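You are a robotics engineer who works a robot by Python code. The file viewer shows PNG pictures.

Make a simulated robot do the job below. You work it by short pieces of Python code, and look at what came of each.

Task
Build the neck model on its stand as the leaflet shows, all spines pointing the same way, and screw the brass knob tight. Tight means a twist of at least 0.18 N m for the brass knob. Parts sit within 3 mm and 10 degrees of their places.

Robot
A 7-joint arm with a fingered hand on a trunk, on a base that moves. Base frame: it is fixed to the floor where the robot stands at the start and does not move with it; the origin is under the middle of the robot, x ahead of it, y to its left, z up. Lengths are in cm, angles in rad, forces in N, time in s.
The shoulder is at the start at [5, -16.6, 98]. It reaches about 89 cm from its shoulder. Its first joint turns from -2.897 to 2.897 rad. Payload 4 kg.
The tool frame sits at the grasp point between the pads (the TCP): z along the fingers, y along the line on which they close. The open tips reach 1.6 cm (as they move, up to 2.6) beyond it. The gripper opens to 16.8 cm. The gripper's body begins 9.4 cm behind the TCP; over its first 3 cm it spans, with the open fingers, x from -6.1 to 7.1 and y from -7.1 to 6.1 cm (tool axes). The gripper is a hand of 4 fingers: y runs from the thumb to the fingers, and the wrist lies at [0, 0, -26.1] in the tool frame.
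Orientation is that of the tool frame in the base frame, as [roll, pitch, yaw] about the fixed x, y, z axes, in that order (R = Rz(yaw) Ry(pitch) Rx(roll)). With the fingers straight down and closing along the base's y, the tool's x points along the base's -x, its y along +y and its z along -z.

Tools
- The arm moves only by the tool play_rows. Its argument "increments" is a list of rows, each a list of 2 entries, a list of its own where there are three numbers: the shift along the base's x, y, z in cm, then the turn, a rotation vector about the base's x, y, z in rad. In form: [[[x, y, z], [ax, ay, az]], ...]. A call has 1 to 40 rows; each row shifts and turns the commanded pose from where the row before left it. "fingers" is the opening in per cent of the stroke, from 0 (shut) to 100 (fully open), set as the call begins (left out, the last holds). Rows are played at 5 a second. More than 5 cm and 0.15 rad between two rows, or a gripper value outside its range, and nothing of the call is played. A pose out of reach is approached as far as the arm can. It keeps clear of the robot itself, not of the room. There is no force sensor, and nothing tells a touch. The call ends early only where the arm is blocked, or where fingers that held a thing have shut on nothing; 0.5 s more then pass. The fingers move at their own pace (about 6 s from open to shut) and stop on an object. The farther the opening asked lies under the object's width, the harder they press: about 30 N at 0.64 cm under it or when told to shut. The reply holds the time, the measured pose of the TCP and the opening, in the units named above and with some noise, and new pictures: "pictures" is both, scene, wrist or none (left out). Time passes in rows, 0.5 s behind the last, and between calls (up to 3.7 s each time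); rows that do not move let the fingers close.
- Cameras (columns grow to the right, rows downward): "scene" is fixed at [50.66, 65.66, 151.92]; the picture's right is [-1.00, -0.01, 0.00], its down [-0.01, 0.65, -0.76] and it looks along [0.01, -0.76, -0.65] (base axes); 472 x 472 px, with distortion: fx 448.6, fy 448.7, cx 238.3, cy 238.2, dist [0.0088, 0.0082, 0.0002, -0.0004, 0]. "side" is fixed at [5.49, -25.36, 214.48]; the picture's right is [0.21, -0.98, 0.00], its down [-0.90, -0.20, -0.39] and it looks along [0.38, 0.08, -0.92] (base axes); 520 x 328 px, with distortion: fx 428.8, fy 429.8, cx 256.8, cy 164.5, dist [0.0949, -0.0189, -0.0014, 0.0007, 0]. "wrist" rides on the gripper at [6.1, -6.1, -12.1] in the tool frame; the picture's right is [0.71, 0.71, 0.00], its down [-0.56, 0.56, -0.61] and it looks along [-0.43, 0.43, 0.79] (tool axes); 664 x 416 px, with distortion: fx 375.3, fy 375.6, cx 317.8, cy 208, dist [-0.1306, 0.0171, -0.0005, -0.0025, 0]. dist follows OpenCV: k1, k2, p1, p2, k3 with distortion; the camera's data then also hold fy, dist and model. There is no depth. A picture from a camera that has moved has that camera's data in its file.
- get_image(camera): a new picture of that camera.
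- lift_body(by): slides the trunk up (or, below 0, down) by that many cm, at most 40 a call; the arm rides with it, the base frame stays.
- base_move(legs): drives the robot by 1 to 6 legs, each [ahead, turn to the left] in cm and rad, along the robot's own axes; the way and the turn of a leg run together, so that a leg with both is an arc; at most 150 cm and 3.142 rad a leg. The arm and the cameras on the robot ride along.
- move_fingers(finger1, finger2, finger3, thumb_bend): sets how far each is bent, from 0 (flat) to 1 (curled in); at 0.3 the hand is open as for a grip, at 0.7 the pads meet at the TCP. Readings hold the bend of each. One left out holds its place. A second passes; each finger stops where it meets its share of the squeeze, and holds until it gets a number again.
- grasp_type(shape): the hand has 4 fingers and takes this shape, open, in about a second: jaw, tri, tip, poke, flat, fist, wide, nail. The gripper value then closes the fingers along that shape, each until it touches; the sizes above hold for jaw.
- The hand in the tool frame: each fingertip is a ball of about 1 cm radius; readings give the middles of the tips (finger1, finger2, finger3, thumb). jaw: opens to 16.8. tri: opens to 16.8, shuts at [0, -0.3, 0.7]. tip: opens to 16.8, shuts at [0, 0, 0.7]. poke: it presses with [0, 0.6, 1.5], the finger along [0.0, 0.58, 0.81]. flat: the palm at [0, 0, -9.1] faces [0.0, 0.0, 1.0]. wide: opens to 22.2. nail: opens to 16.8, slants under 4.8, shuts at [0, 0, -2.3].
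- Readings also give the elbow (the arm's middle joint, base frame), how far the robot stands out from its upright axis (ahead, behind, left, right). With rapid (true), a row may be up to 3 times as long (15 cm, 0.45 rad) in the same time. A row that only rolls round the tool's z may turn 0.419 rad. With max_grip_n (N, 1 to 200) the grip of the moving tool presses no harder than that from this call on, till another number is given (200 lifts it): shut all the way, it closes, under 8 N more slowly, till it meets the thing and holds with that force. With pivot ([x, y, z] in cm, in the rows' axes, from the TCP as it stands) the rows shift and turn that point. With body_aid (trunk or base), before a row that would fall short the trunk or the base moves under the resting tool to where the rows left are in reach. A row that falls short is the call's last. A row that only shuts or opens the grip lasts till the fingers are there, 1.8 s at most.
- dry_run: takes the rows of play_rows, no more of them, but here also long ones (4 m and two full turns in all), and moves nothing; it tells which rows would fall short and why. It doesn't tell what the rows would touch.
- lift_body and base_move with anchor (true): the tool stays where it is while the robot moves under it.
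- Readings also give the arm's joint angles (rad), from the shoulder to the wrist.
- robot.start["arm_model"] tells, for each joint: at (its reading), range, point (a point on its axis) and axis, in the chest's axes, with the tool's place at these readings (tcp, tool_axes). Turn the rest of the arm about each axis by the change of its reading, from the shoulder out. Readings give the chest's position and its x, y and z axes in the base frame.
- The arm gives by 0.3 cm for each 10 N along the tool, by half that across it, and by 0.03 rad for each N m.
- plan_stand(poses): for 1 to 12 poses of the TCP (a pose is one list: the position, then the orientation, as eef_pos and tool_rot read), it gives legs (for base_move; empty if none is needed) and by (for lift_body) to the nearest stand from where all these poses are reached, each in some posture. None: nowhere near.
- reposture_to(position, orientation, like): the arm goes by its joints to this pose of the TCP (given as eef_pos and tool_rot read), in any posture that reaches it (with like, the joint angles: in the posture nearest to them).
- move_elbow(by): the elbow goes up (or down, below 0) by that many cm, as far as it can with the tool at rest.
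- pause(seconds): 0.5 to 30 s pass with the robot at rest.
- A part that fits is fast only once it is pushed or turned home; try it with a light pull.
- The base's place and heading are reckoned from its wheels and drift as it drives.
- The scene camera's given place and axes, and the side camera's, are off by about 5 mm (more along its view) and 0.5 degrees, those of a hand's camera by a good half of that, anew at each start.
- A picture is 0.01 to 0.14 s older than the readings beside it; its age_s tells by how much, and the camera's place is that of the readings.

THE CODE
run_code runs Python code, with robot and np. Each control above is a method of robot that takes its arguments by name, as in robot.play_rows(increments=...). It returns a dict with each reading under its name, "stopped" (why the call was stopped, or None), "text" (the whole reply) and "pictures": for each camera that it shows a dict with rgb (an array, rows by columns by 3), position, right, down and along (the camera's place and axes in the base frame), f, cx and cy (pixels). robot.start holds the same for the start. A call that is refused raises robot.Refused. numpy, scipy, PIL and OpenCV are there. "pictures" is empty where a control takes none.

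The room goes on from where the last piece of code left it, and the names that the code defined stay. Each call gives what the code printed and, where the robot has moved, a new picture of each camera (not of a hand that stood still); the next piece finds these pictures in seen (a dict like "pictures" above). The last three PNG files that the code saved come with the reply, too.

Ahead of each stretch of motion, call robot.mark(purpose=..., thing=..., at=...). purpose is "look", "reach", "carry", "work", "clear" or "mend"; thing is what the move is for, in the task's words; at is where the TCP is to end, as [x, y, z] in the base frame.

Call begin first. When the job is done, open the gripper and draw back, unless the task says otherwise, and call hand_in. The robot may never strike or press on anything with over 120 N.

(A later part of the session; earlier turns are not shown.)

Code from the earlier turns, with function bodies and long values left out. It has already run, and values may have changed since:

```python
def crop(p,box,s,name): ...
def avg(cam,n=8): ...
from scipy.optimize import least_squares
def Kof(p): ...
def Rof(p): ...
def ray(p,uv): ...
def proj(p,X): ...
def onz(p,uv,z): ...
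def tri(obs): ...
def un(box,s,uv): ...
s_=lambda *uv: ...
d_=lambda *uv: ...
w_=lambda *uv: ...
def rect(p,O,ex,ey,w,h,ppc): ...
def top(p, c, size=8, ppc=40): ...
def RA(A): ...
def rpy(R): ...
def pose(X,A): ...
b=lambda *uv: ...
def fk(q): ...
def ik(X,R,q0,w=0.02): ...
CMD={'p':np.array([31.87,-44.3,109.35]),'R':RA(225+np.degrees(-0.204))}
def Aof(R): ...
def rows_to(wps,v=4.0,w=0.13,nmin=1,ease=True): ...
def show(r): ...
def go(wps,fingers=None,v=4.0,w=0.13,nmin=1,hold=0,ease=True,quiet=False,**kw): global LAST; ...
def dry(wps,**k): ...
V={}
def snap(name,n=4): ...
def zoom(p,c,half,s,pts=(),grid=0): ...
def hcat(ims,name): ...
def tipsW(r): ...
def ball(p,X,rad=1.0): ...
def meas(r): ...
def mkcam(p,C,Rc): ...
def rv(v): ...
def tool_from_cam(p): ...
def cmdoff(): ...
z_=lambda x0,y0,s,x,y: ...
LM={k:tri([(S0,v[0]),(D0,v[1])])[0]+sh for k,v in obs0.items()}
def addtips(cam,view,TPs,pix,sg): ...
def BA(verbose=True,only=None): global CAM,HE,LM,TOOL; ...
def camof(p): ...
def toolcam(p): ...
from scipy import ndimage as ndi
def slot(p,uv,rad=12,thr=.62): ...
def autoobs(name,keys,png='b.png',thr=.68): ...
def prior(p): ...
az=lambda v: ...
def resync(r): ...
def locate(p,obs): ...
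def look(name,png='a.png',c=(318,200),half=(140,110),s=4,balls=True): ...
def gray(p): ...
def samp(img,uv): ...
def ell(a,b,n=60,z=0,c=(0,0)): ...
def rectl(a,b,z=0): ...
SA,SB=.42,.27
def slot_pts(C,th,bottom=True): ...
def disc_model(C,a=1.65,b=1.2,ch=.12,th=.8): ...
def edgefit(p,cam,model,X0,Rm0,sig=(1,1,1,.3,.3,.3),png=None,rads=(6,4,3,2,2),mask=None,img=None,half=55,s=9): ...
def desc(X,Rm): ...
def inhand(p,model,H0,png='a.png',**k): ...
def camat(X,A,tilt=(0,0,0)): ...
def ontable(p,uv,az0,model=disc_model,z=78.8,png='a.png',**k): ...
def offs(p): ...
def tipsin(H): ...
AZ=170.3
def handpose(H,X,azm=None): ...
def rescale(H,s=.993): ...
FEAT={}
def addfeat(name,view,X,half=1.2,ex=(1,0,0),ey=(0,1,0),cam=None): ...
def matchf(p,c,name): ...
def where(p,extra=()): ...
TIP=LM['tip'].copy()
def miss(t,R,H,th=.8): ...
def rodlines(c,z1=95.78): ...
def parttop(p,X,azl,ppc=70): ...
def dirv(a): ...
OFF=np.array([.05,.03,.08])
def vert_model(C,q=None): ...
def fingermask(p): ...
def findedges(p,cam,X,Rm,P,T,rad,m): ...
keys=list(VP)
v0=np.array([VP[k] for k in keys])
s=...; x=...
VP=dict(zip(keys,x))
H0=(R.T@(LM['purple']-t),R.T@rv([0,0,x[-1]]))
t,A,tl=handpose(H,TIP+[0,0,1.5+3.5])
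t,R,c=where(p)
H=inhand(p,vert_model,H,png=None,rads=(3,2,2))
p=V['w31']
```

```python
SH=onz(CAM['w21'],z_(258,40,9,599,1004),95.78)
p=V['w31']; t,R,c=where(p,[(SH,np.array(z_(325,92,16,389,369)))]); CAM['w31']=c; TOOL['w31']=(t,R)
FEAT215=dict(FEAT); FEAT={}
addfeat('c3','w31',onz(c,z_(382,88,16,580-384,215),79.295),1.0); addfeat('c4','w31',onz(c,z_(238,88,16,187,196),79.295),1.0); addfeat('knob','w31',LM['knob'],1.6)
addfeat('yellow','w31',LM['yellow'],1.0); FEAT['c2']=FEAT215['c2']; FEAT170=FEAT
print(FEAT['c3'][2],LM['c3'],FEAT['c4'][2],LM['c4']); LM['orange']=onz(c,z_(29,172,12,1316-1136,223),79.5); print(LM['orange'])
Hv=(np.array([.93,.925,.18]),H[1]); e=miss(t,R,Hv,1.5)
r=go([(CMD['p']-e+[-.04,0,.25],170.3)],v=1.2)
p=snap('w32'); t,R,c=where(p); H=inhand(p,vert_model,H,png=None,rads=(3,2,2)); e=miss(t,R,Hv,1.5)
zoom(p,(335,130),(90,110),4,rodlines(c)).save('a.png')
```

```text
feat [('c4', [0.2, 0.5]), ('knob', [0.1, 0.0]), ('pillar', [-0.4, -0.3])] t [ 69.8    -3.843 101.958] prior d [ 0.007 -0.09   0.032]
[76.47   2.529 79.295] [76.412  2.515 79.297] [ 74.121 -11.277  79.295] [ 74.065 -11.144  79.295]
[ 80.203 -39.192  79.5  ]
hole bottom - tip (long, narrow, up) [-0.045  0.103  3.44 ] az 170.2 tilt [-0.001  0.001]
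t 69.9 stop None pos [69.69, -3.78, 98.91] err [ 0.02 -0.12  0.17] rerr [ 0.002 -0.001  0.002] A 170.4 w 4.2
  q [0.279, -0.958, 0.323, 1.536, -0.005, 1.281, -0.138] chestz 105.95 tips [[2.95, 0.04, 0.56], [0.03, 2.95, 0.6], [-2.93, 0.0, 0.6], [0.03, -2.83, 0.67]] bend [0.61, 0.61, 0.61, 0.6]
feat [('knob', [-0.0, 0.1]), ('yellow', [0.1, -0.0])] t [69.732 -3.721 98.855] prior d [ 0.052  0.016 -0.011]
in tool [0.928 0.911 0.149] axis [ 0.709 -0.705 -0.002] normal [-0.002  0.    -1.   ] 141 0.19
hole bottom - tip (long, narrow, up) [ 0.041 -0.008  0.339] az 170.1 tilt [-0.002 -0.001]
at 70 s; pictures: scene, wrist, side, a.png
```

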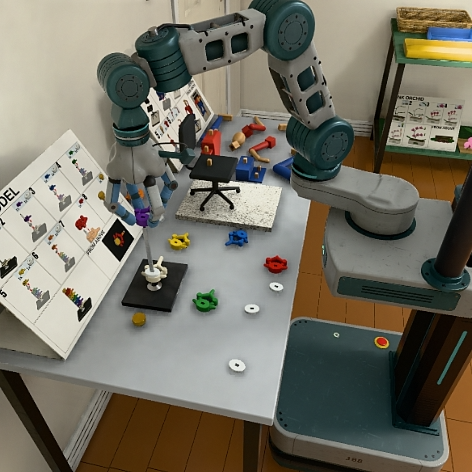

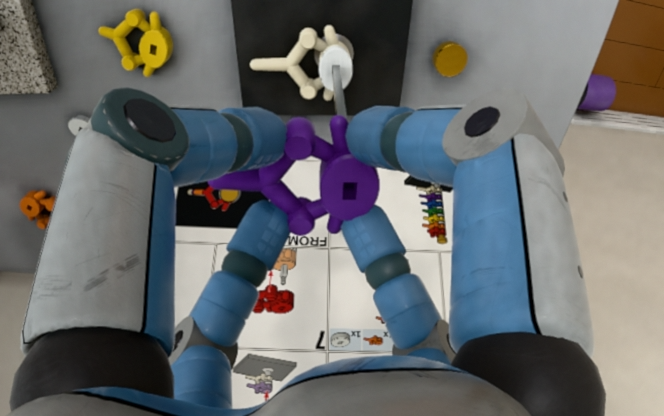

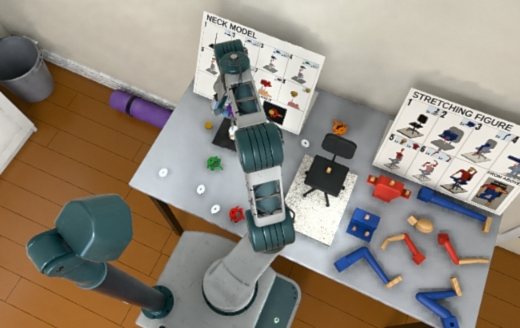

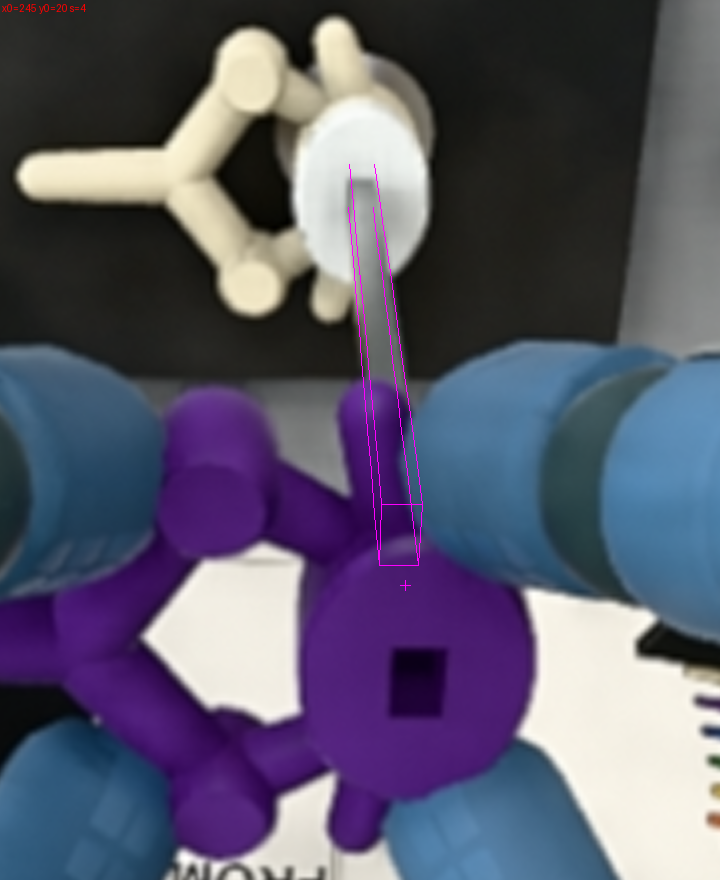

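```python
CAM['w32']=c
addfeat('plate','w32',onz(c,(56,95),79.6),1.2)
def step(name,d,Hh,th,v=.35,png='a.png',cen=(340,170),A=None):
    global p,t,R,c,e
    go([(CMD['p']+d,CMD['A'] if A is None else A)],v=v)
    p=snap(name); t,R,c=where(p); CAM[name]=c; e=miss(t,R,Hh,th); u=proj(toolcam(p),Hh[0])
    if png: hcat([zoom(p,(u[0]-10,u[1]-45),(75,95),4,rodlines(c)),zoom(p,u,(24,24),16,[proj(toolcam(p),Hh[0]+rectl(SA,SB)@Hh[1].T),proj(c,TIP)])],png)
step('w33',-e+[0,0,-.85],Hv,1.5)
```

```text
t 71.6 stop None pos [69.87, -3.6, 97.6] err [0.16 0.08 0.05] rerr [ 0.002 -0.001  0.002] A 170.4 w 4.2
  q [0.284, -0.965, 0.337, 1.56, -0.005, 1.243, -0.136] chestz 105.95 tips [[2.95, 0.04, 0.56], [0.03, 2.95, 0.6], [-2.93, 0.0, 0.6], [0.03, -2.83, 0.67]] bend [0.61, 0.61, 0.61, 0.6]
feat [('knob', [-0.1, 0.1]), ('yellow', [-0.0, -0.1]), ('plate', [-0.0, -0.0])] t [69.777 -3.686 97.592] prior d [-0.002 -0.062 -0.001]
hole bottom - tip (long, narrow, up) [ 0.003 -0.047 -0.926] az 170.1 tilt [-0.001  0.001]
at 72 s; pictures: scene, wrist, side, a.png
```

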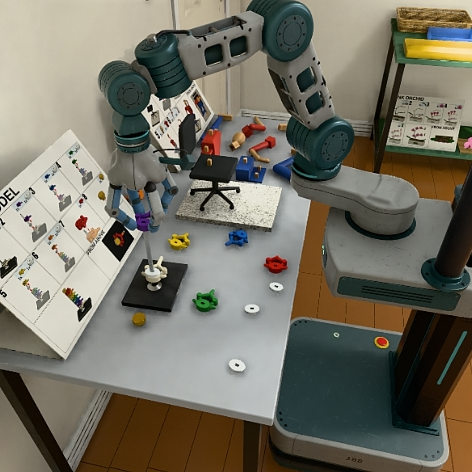

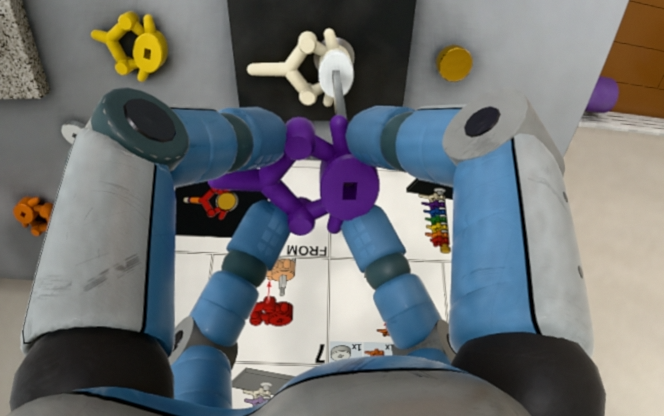

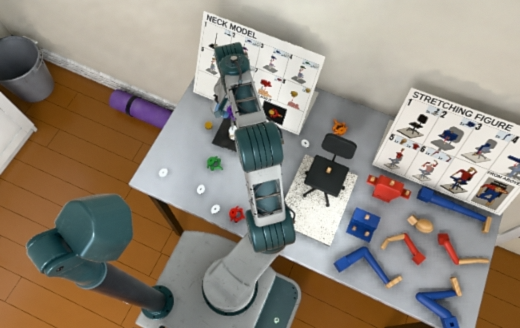

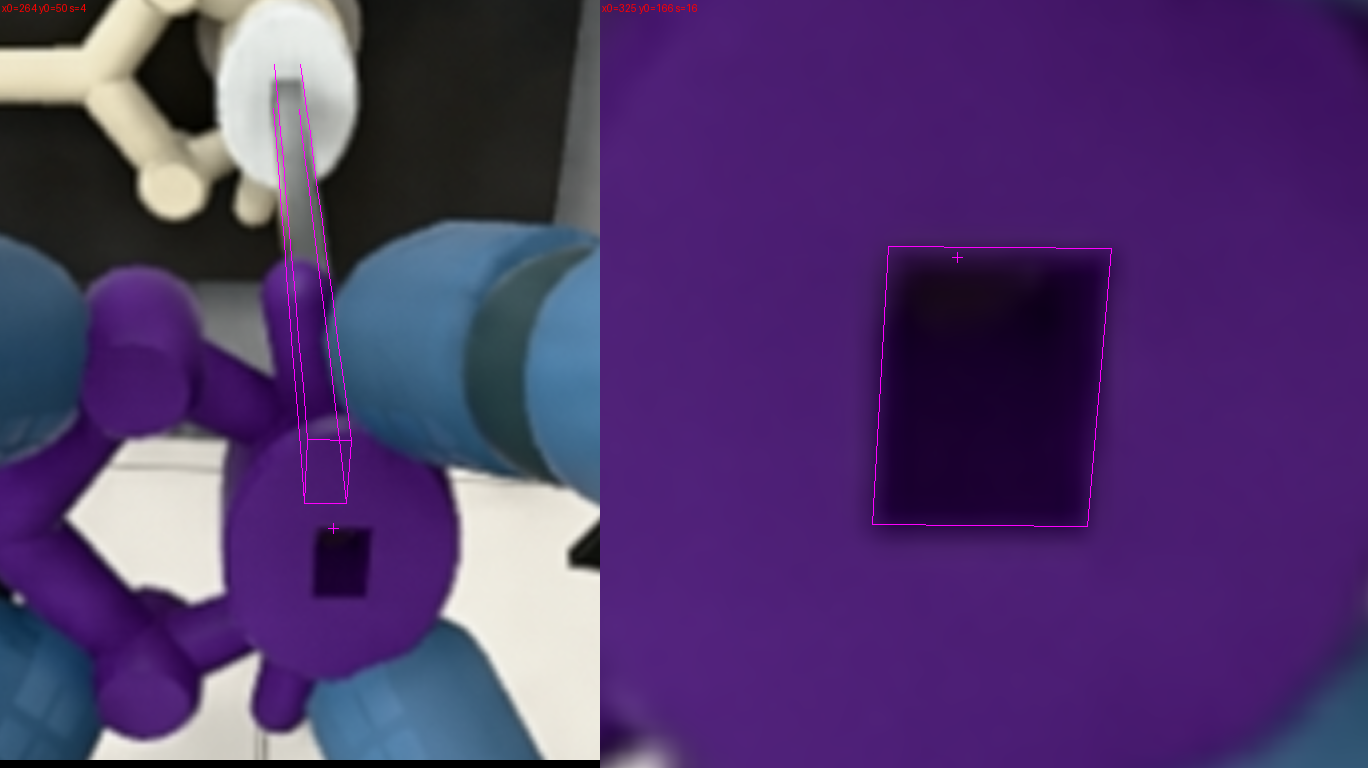

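```python
step('w34',np.array([-e[0]*.7,-e[1]*.7,-.6]),Hv,1.5,v=.25); print(slot(p,(349,190),16,.7))
```

```text
t 73.0 stop None pos [69.79, -3.68, 97.04] err [0.08 0.03 0.09] rerr [ 0.003 -0.002 -0.001] A 170.2 w 4.16
  q [0.29, -0.97, 0.34, 1.574, -0.003, 1.223, -0.136] chestz 105.95 tips [[2.91, 0.08, 0.63], [0.03, 2.95, 0.6], [-2.93, 0.0, 0.6], [0.0, -2.92, 0.55]] bend [0.61, 0.6, 0.61, 0.6]
feat [('knob', [-0.1, 0.0]), ('yellow', [0.0, -0.1]), ('plate', [-0.1, 0.1])] t [69.755 -3.743 97.004] prior d [ 0.028 -0.082  0.009]
hole bottom - tip (long, narrow, up) [ 0.011  0.01  -1.512] az 170.0 tilt [-0.003 -0.   ]
[348.596 191.705]
at 73 s; pictures: scene, wrist, side, a.png
```

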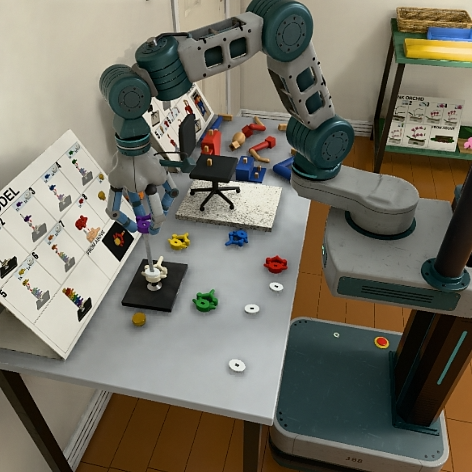

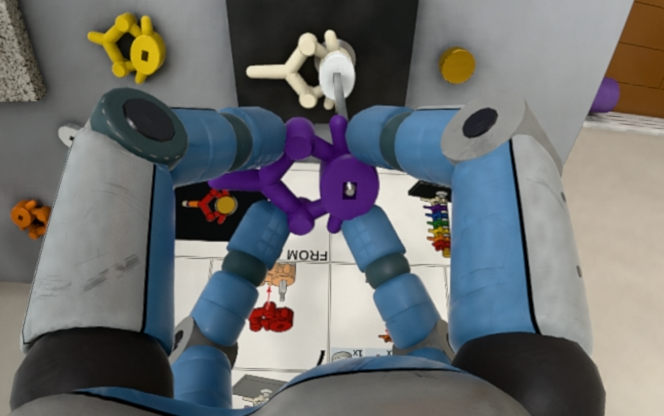

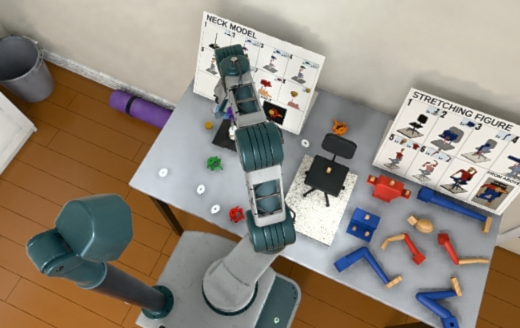

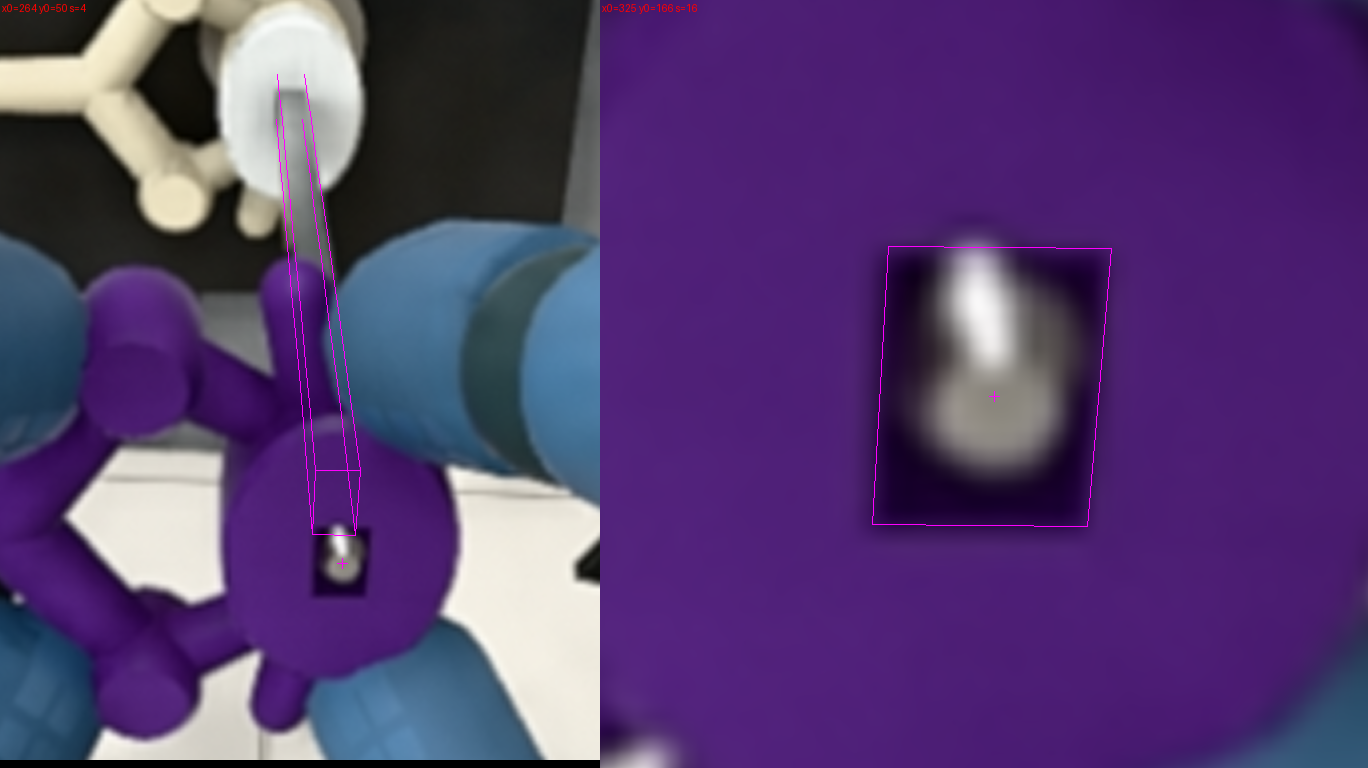

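```python
r=go([(np.r_[CMD['p'][:2],88.6],170.3)],v=1.4)
p=snap('w35')
robot.mark(purpose='clear',thing='purple vertebra',at=[69.7,-3.7,100])
r=go([(CMD['p'],170.3)],fingers=36,max_grip_n=200)
q=snap('w36'); S=avg('scene',4)
hcat([zoom(p,(326,215),(90,140),3),zoom(q,(326,215),(90,140),3),zoom(S,(150,255),(30,45),9)],'a.png')
XD,aD=ontable(V['w16'],slot(V['w16'],(449,153),14),150,png=None); print(LM['dD'])
```

```text
t 75.1 stop None pos [69.75, -3.79, 88.57] err [ 0.04 -0.08 -0.03] rerr [ 0.002 -0.001 -0.001] A 170.2 w 4.0
  q [0.363, -1.059, 0.489, 1.662, -0.003, 0.991, -0.122] chestz 106.0 tips [[2.91, 0.08, 0.63], [0.03, 2.95, 0.6], [-2.93, 0.0, 0.6], [0.05, -2.91, 0.72]] bend [0.61, 0.61, 0.61, 0.61]
t 76.1 stop None pos [69.75, -3.8, 88.59] err [ 0.04 -0.09 -0.01] rerr [ 0.003 -0.001  0.002] A 170.4 w 6.19
  q [0.363, -1.059, 0.489, 1.662, -0.003, 0.99, -0.122] chestz 106.0 tips [[4.04, 0.01, 0.67], [-0.09, 3.96, 0.65], [-4.05, -0.02, 0.67], [0.04, -4.0, 0.64]] bend [0.56, 0.56, 0.56, 0.55]
X [51.625 17.726 78.646] az 153.9 normal [ 0.001 -0.037] 146 0.1
[51.522 17.592 78.809]
at 76 s; pictures: scene, wrist, side, a.png
```

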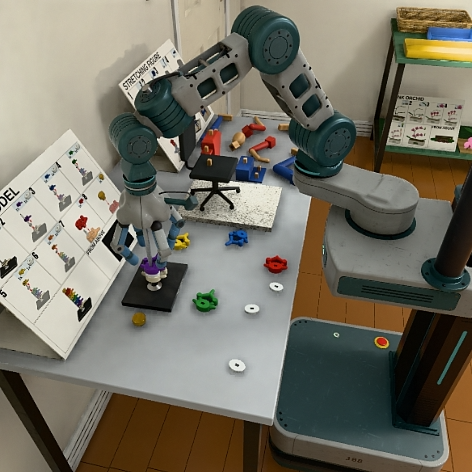

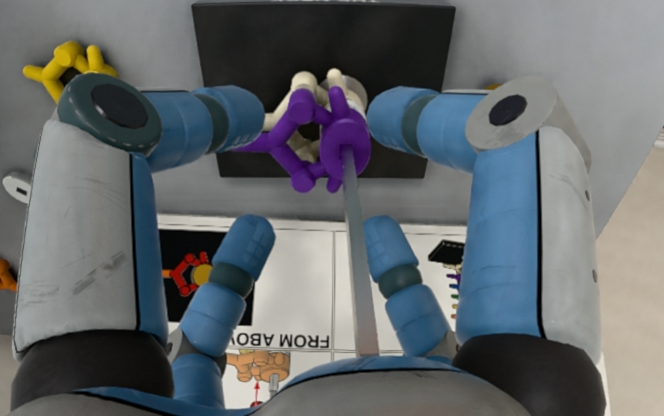

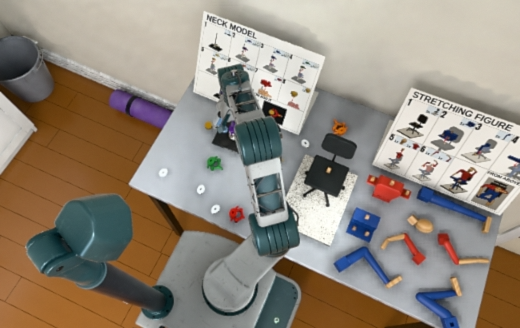

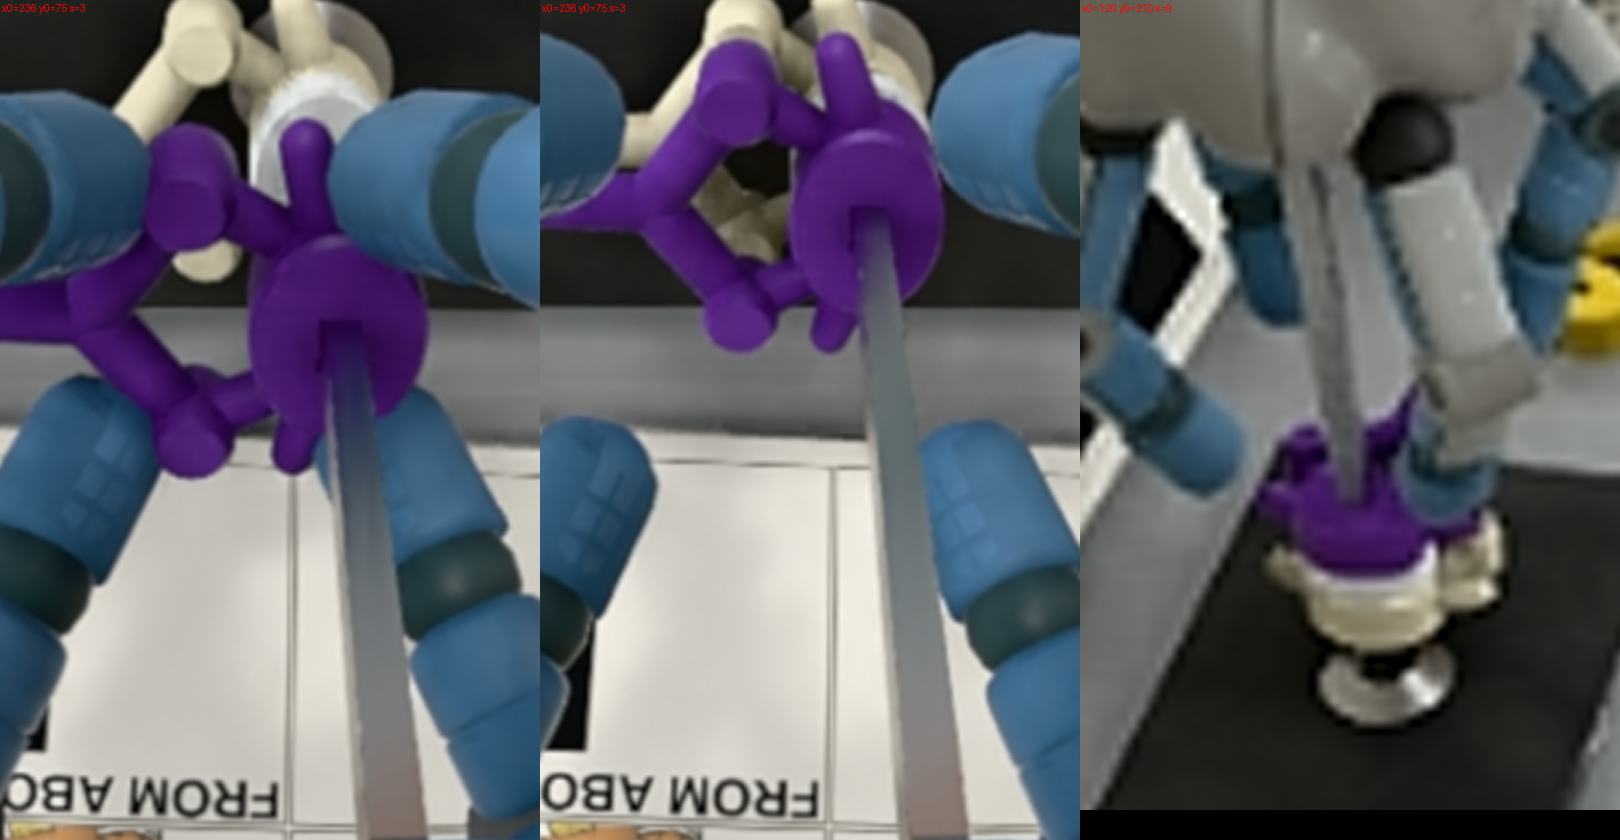

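```python
def seated(p,z,model,png=None,**k):
    p['contact']=True; c=camof(p); X,Rm,i=edgefit(p,c,model,np.r_[TIP[:2],z],rv([0,0,np.radians(AZ)]),sig=(.03,.03,1,.05,.05,.1),png=png,**k); print('seat',desc(X,Rm),'expected',z,i['n'],i['med'])
seated(V['w36'],85.4,vert_model)
r=robot.grasp_type(shape='nail')
aD=153.5; g=LM['dD']-OFF; tl=dirv(aD+90)*0.05   # finger 1 (over the table's edge) dips, finger 3 rises
print('finger3 rise',(rv(tl)@dirv(aD+180)*12.4)[2])
robot.mark(purpose='reach',thing='second white disc',at=[float(g[0]),float(g[1]),77.1])
r=go([(np.r_[CMD['p'][:2],97],171),([68,-1.5,100.3],176),([60,8,97],188),(np.r_[g[:2]+[.6,-.6],86],aD+45,tl),(np.r_[g[:2],79.3],aD+45,tl)],fingers=20,v=2.7)
p=look('w37',c=(318,180),half=(120,90),s=4,balls=False)
```

```text
seat X [69.961 -2.472 85.263] az 170.4 normal [ 0.008 -0.015] expected 85.4 161 0.2
finger3 rise 0.6197416989564113
t 81.7 stop None pos [51.49, 17.63, 79.45] err [0.02 0.07 0.15] rerr [ 0.002  0.003 -0.003] A 198.4 w 3.4
  q [0.028, -1.424, 0.623, 1.822, 0.059, 0.7, 0.045] chestz 105.92 tips [[12.43, 0.05, -1.29], [0.05, 2.6, -2.32], [-12.43, -0.04, -1.31], [-0.01, -2.61, -2.23]] bend [0.05, 0.69, 0.05, 0.45]
at 82 s; pictures: scene, wrist, side, a.png
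```

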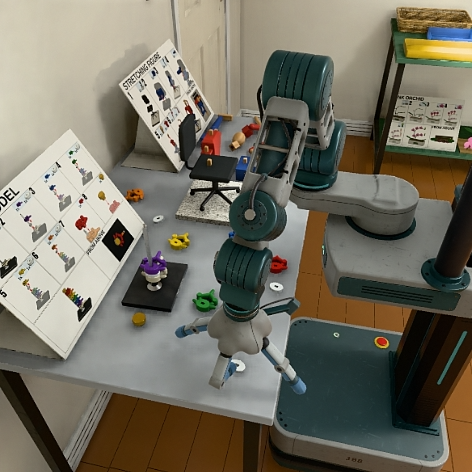

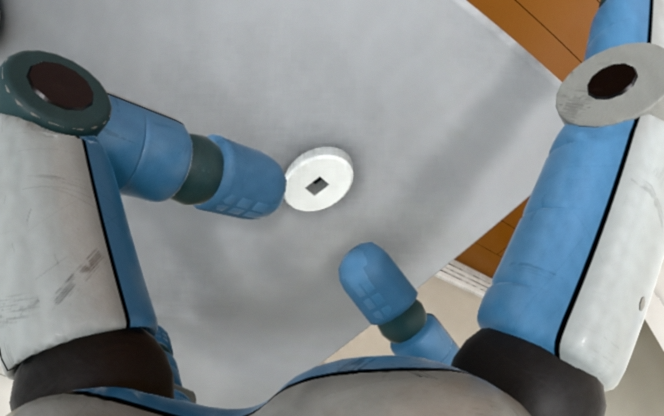

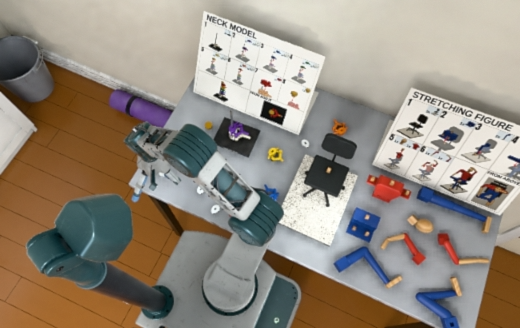

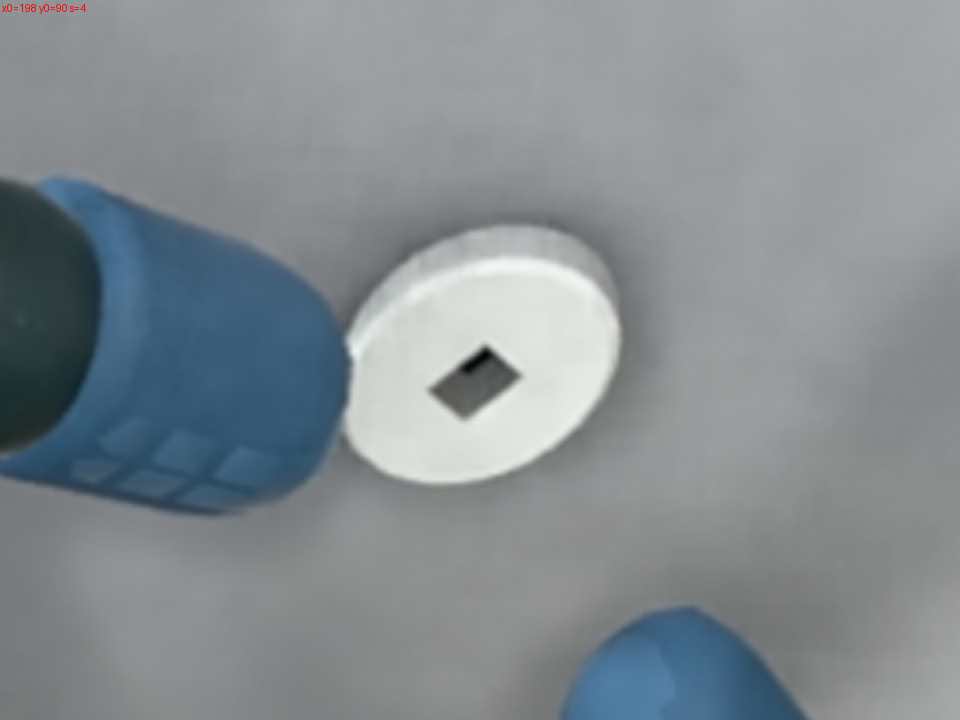

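```python
def reltable(p,Xw,azm,model,s=1.,png=None,**k):
    t,R=prior(p); X,Rm,i=edgefit(p,toolcam(p),model,R.T@(Xw-t),R.T@rv([0,0,np.radians(azm)]),sig=(1,1,1,.0005,.0005,.3),png=png,**k)
    X,Rm=rescale((X,Rm),s); print('in tool',X,'world',t+R@X,'az %.1f'%az(R@Rm[:,0]),(R@Rm)[:2,2],i['n'],i['med']); return (X,Rm),R,az(R@Rm[:,0])
p=V['w37'];p['contact']=True; H,R,a=reltable(p,LM['dD'],aD,disc_model,.993)
d=R@(H[0]-[0,0,-1.78])
r=go([(CMD['p']+d,(a+aD)/2+45)],v=.9)
p=look('w38',half=(100,80)); p['contact']=True; H,R,a=reltable(p,LM['dD'],aD,disc_model,.993)
```

```text
in tool [-0.015  0.037  0.527] world [51.51  17.617 78.824] az 154.2 [0. 0.] 136 0.1
t 83.0 stop None pos [51.58, 17.57, 76.97] err [-0.02  0.03 -0.03] rerr [0.002 0.005 0.003] A 199.0 w 3.4
  q [0.023, -1.414, 0.684, 1.819, 0.058, 0.642, 0.037] chestz 105.92 tips [[12.43, 0.05, -1.29], [0.05, 2.6, -2.32], [-12.43, -0.04, -1.31], [-0.01, -2.61, -2.23]] bend [0.05, 0.69, 0.05, 0.45]
in tool [ 0.04  -0.061 -1.785] world [51.405 17.57  78.793] az 154.9 [0.    0.001] 142 0.1
at 83 s; pictures: scene, wrist, side, a.png
```

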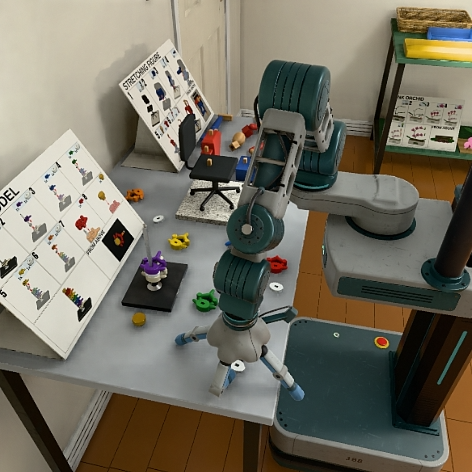

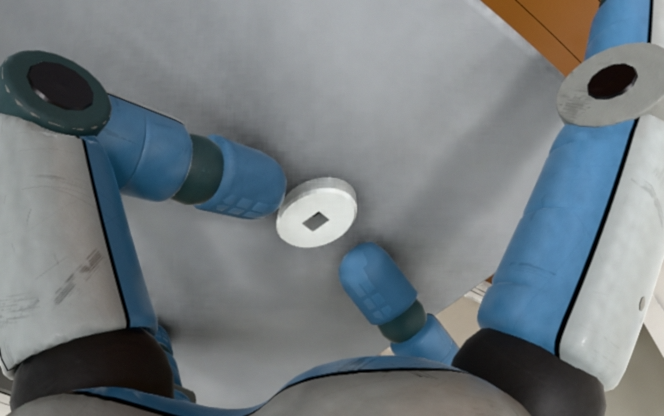

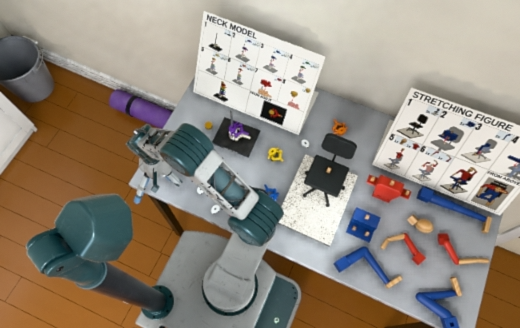

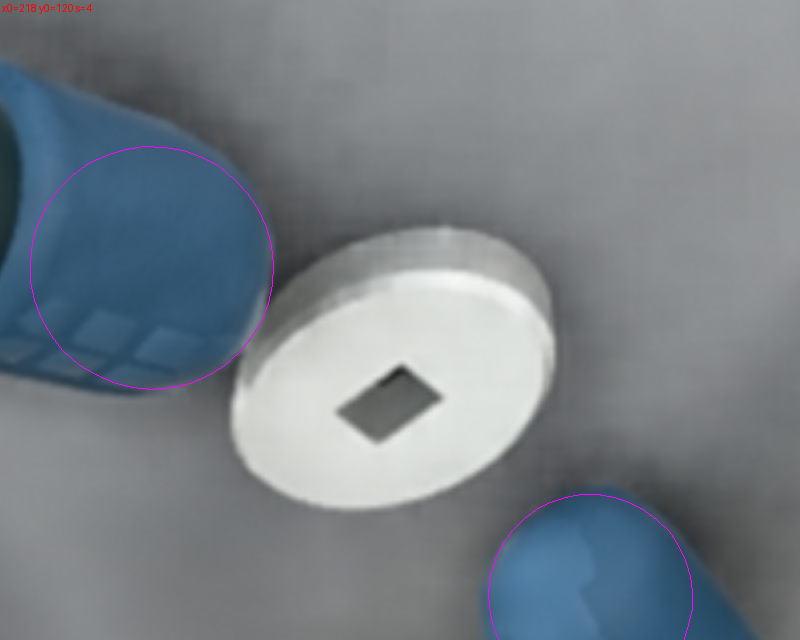

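```python
r=go([(CMD['p'],CMD['A'])],fingers=0,hold=2,max_grip_n=5)
p=snap('w39'); H=inhand(p,disc_model,H,png=None); tipsin(H)
robot.mark(purpose='carry',thing='second white disc',at=[70,-2.4,88.6])
r=go([(CMD['p']+[0,0,2.5],CMD['A'])],v=.8)
p=snap('w40'); H=inhand(p,disc_model,H,png='a.png',s=7); tipsin(H)
```

```text
t 85.0 stop None pos [51.74, 17.5, 77.32] err [ 0.14 -0.04  0.32] rerr [ 0.001 -0.007 -0.002] A 198.8 w 1.49
  q [0.019, -1.419, 0.679, 1.82, 0.072, 0.644, 0.037] chestz 105.92 tips [[10.66, -0.01, 0.01], [0.01, 1.64, -2.28], [-11.95, 0.02, -0.81], [0.0, -1.75, -2.3]] bend [0.2, 0.74, 0.09, 0.53]
in tool [ 0.019  0.068 -1.525] axis [ 0.998 -0.008 -0.056] normal [-0.057 -0.02  -0.998] 104 0.09
tips in part [array([10.538,  0.035, -2.134]), array([ 0.021, -1.587,  0.722]), array([-11.989,   0.147,  -0.035]), array([0.04 , 1.801, 0.811])]
t 86.7 stop None pos [51.62, 17.48, 79.65] err [ 0.02 -0.06  0.15] rerr [0.002 0.004 0.002] A 199.0 w 1.48
  q [0.023, -1.414, 0.616, 1.826, 0.059, 0.703, 0.031] chestz 105.92 tips [[10.22, 0.01, 0.17], [0.01, 1.64, -2.28], [-10.68, 0.0, -0.03], [0.0, -1.75, -2.3]] bend [0.24, 0.74, 0.19, 0.53]
in tool [ 0.026  0.059 -1.53 ] axis [ 0.999 -0.018 -0.05 ] normal [-0.05  -0.024 -0.998] 105 0.1
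tips in part [array([10.096, -0.082, -2.206]), array([-0.008, -1.599,  0.711]), array([-10.765,   0.279,  -0.961]), array([0.045, 1.789, 0.814])]
at 87 s; pictures: scene, wrist, side, a.png
```

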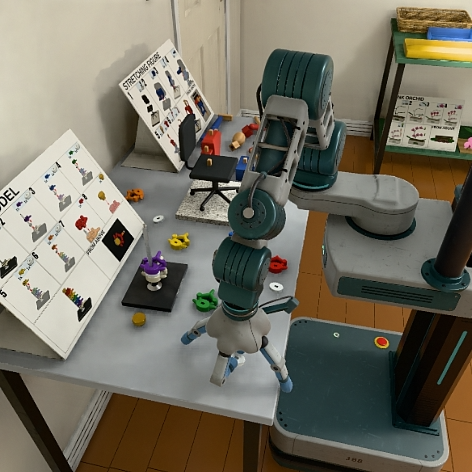

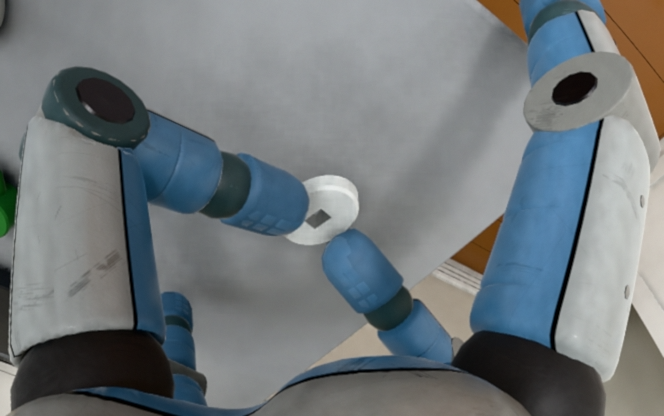

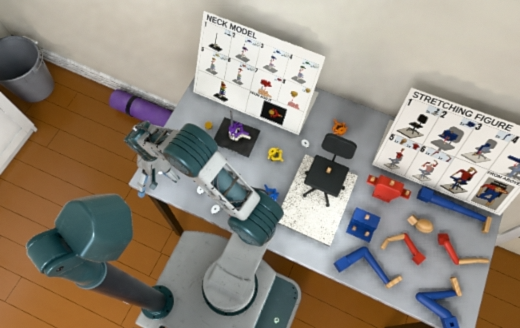

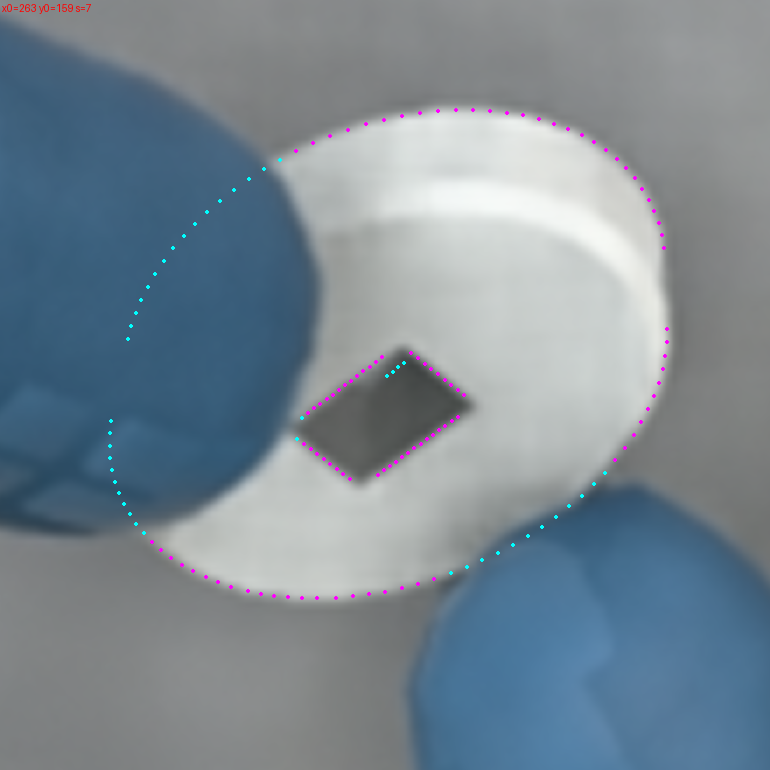

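```python
FEAT215.pop('pillar',None); FEAT=FEAT215
def withnormal(H,n):
    n=np.array([n[0],n[1],-1.]);n/=np.linalg.norm(n); x=H[1][:,0]-n*(n@H[1][:,0]);x/=np.linalg.norm(x); return H[0],np.c_[x,np.cross(n,x),n]
Hd=rescale(withnormal(H,(-.052,-.008)))
t,A,tl=handpose(Hd,TIP+[0,0,.8+.4]); t=t-OFF; print(t,A,tl)
r=go([([53.5,15.5,91],202),([61,7,98.6],209),(t+[-.3,.3,2.3],A,tl),(t,A,tl)],v=3.5)
p=snap('w41'); t,R,c=where(p); H=inhand(p,disc_model,H,png=None); e=miss(t,R,Hd); e2=miss(t,R,rescale(H))
zoom(p,(318,160),(70,100),4,rodlines(c)).save('a.png')
```

```text
[70.085 -2.528 96.363] 214.29997997287754 [-0.018 -0.05  -0.001]
t 90.1 stop None pos [70.11, -2.49, 96.51] err [0.02 0.04 0.15] rerr [ 0.    -0.     0.007] A 214.7 w 1.48
  q [0.307, -1.058, 0.36, 1.567, 0.101, 1.178, -0.937] chestz 105.82 tips [[10.22, 0.01, 0.17], [0.01, 1.64, -2.28], [-10.14, -0.04, 0.27], [0.0, -1.75, -2.3]] bend [0.24, 0.74, 0.23, 0.53]
feat [('c2', [0.1, 0.0]), ('c4', [0.0, -0.0]), ('knob', [-0.2, 0.0])] t [70.122 -2.492 96.465] prior d [0.016 0.049 0.007]
in tool [ 0.056  0.028 -1.588] axis [ 0.998 -0.025 -0.056] normal [-0.057 -0.018 -0.998] 105 0.1
hole bottom - tip (long, narrow, up) [ 0.015 -0.002  0.423] az 170.6 tilt [-0.    -0.001]
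hole bottom - tip (long, narrow, up) [0.051 0.02  0.479] az 170.9 tilt [ 0.002 -0.012]
at 90 s; pictures: scene, wrist, side, a.png
```

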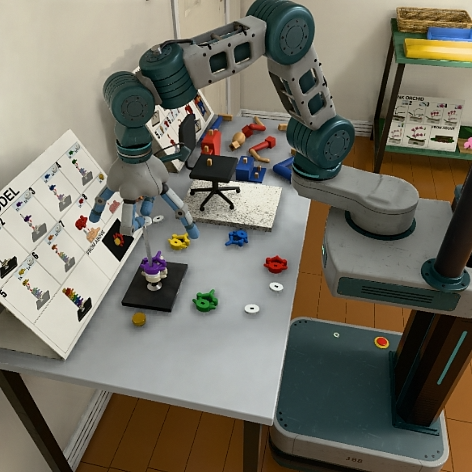

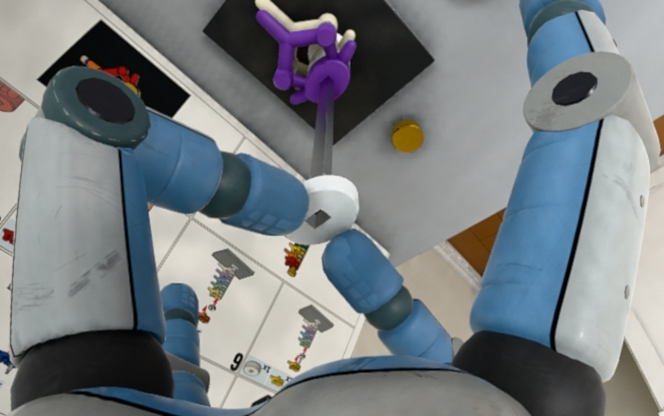

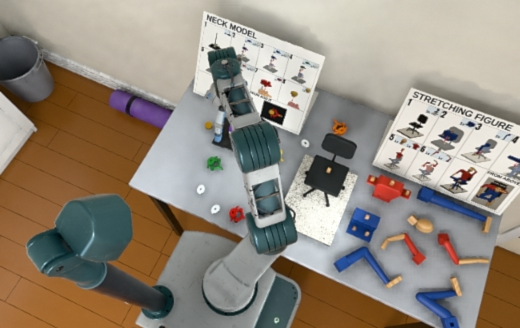

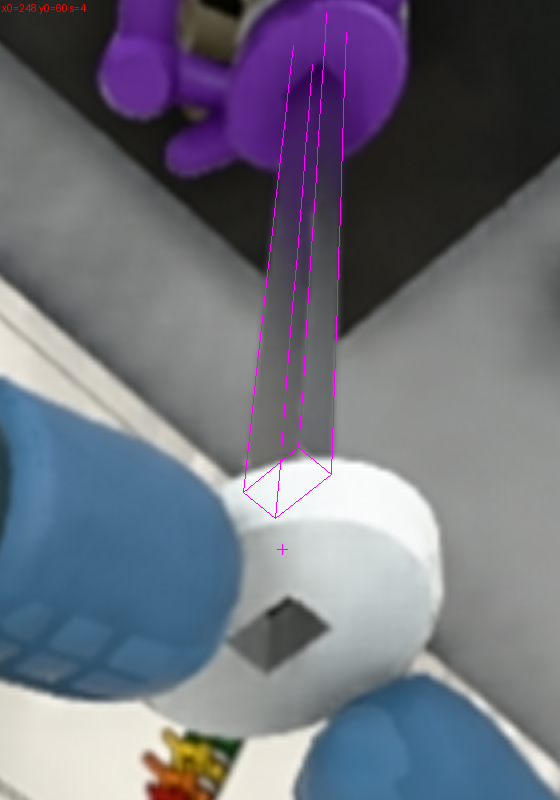

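```python
Hd=((Hd[0]+rescale(H)[0])/2,Hd[1]); e=(e+e2)/2
step('w42',np.r_[-e[:2]*.6,-e[2]-.85],Hd,.8,v=.4)
```

```text
t 91.4 stop None pos [70.11, -2.53, 95.28] err [ 0.   -0.    0.22] rerr [ 0.    -0.     0.005] A 214.6 w 1.48
  q [0.314, -1.065, 0.374, 1.592, 0.094, 1.14, -0.927] chestz 105.82 tips [[10.22, 0.01, 0.17], [-0.01, 1.75, -2.45], [-10.14, -0.04, 0.27], [0.0, -1.75, -2.3]] bend [0.24, 0.74, 0.23, 0.53]
feat [('c2', [-0.1, -0.1]), ('c4', [0.0, -0.1]), ('knob', [0.0, 0.0])] t [70.098 -2.528 95.226] prior d [-0.047 -0.077 -0.04 ]
hole bottom - tip (long, narrow, up) [ 0.048  0.053 -0.788] az 170.5 tilt [ 0.    -0.002]
at 91 s; pictures: scene, wrist, side, a.png
```

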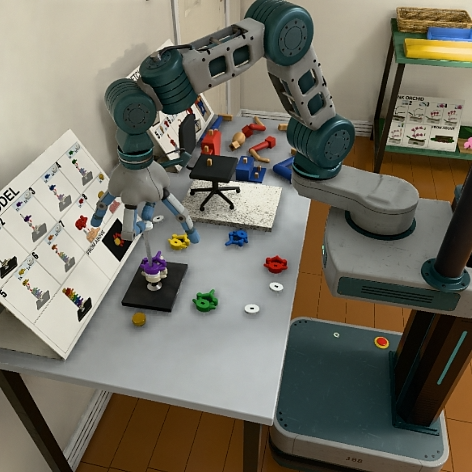

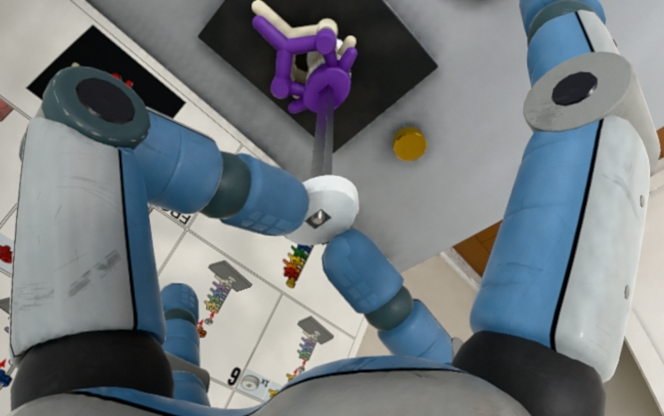

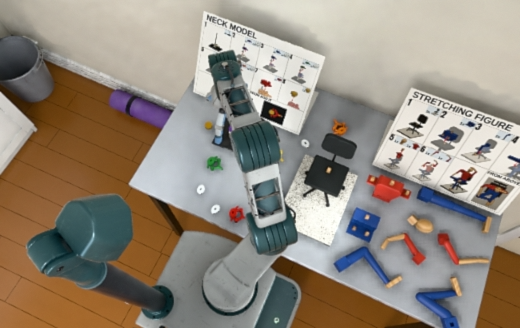

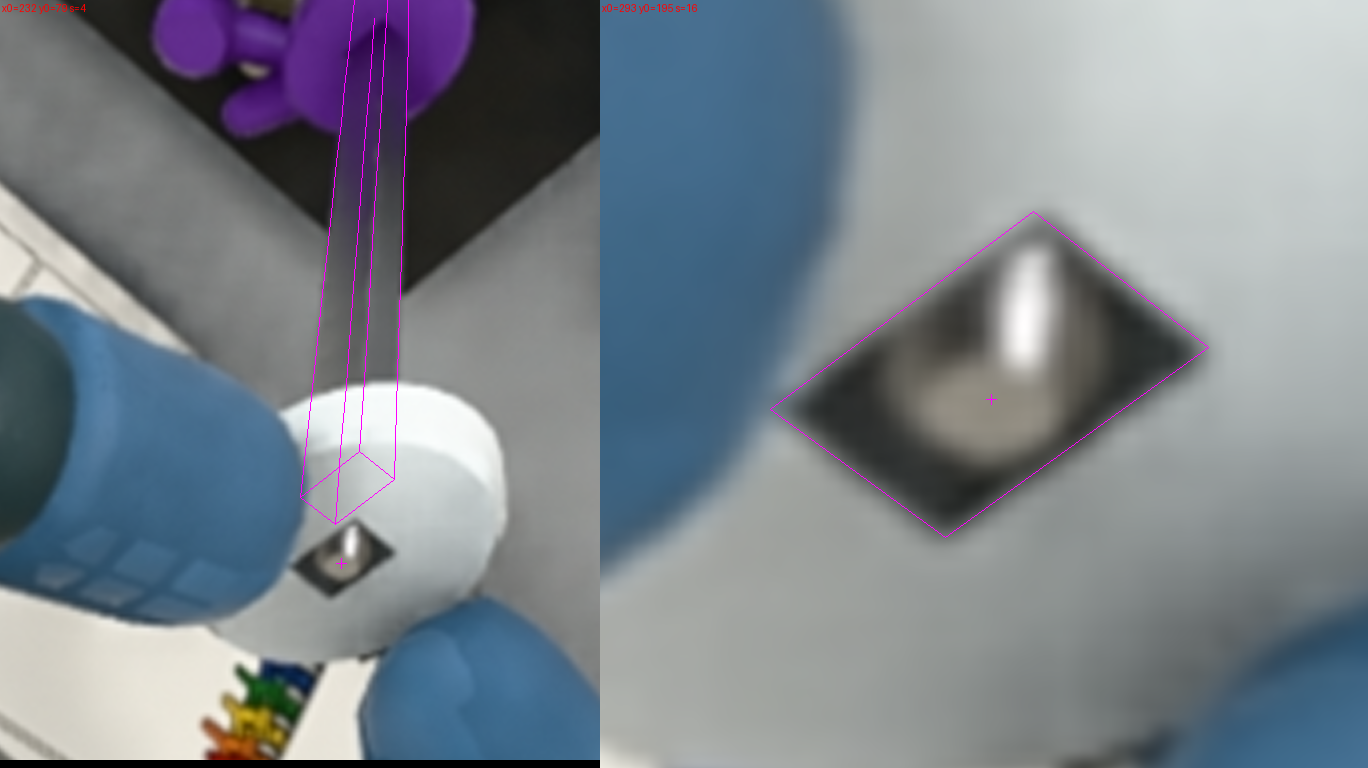

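```python
def shoulder(name,Hh,th,k=.7,dz=-1.5):
    global p,t,R,c,e
    xy=CMD['p'][:2]-e[:2]*k; z=CMD['p'][2]
    go([(np.r_[xy,z-.12],CMD['A']),(np.r_[xy,z-e[2]+dz],CMD['A'])],v=.25)
    p=snap(name); t,R,c=where(p); CAM[name]=c; e=miss(t,R,Hh,th); u=proj(toolcam(p),Hh[0])
    zoom(p,u,(30,30),10,[proj(toolcam(p),Hh[0]+rectl(SA,SB)@Hh[1].T),proj(c,TIP)]).save('a.png')
shoulder('w43',Hd,.8)
```

```text
t 92.6 stop None pos [70.23, -2.46, 94.44] err [0.09 0.03 0.09] rerr [ 0.003 -0.001  0.004] A 214.5 w 1.48
  q [0.316, -1.065, 0.386, 1.602, 0.089, 1.117, -0.923] chestz 105.82 tips [[10.22, 0.01, 0.17], [-0.01, 1.75, -2.45], [-10.14, -0.04, 0.27], [0.0, -1.67, -2.34]] bend [0.24, 0.74, 0.23, 0.53]
feat [('c2', [-0.3, -0.3]), ('c4', [0.0, -0.1]), ('knob', [0.2, 0.3])] t [70.174 -2.531 94.441] prior d [-0.109 -0.08  -0.027]
hole bottom - tip (long, narrow, up) [-0.028  0.045 -1.573] az 170.5 tilt [ 0.    -0.004]
at 93 s; pictures: scene, wrist, side, a.png
```

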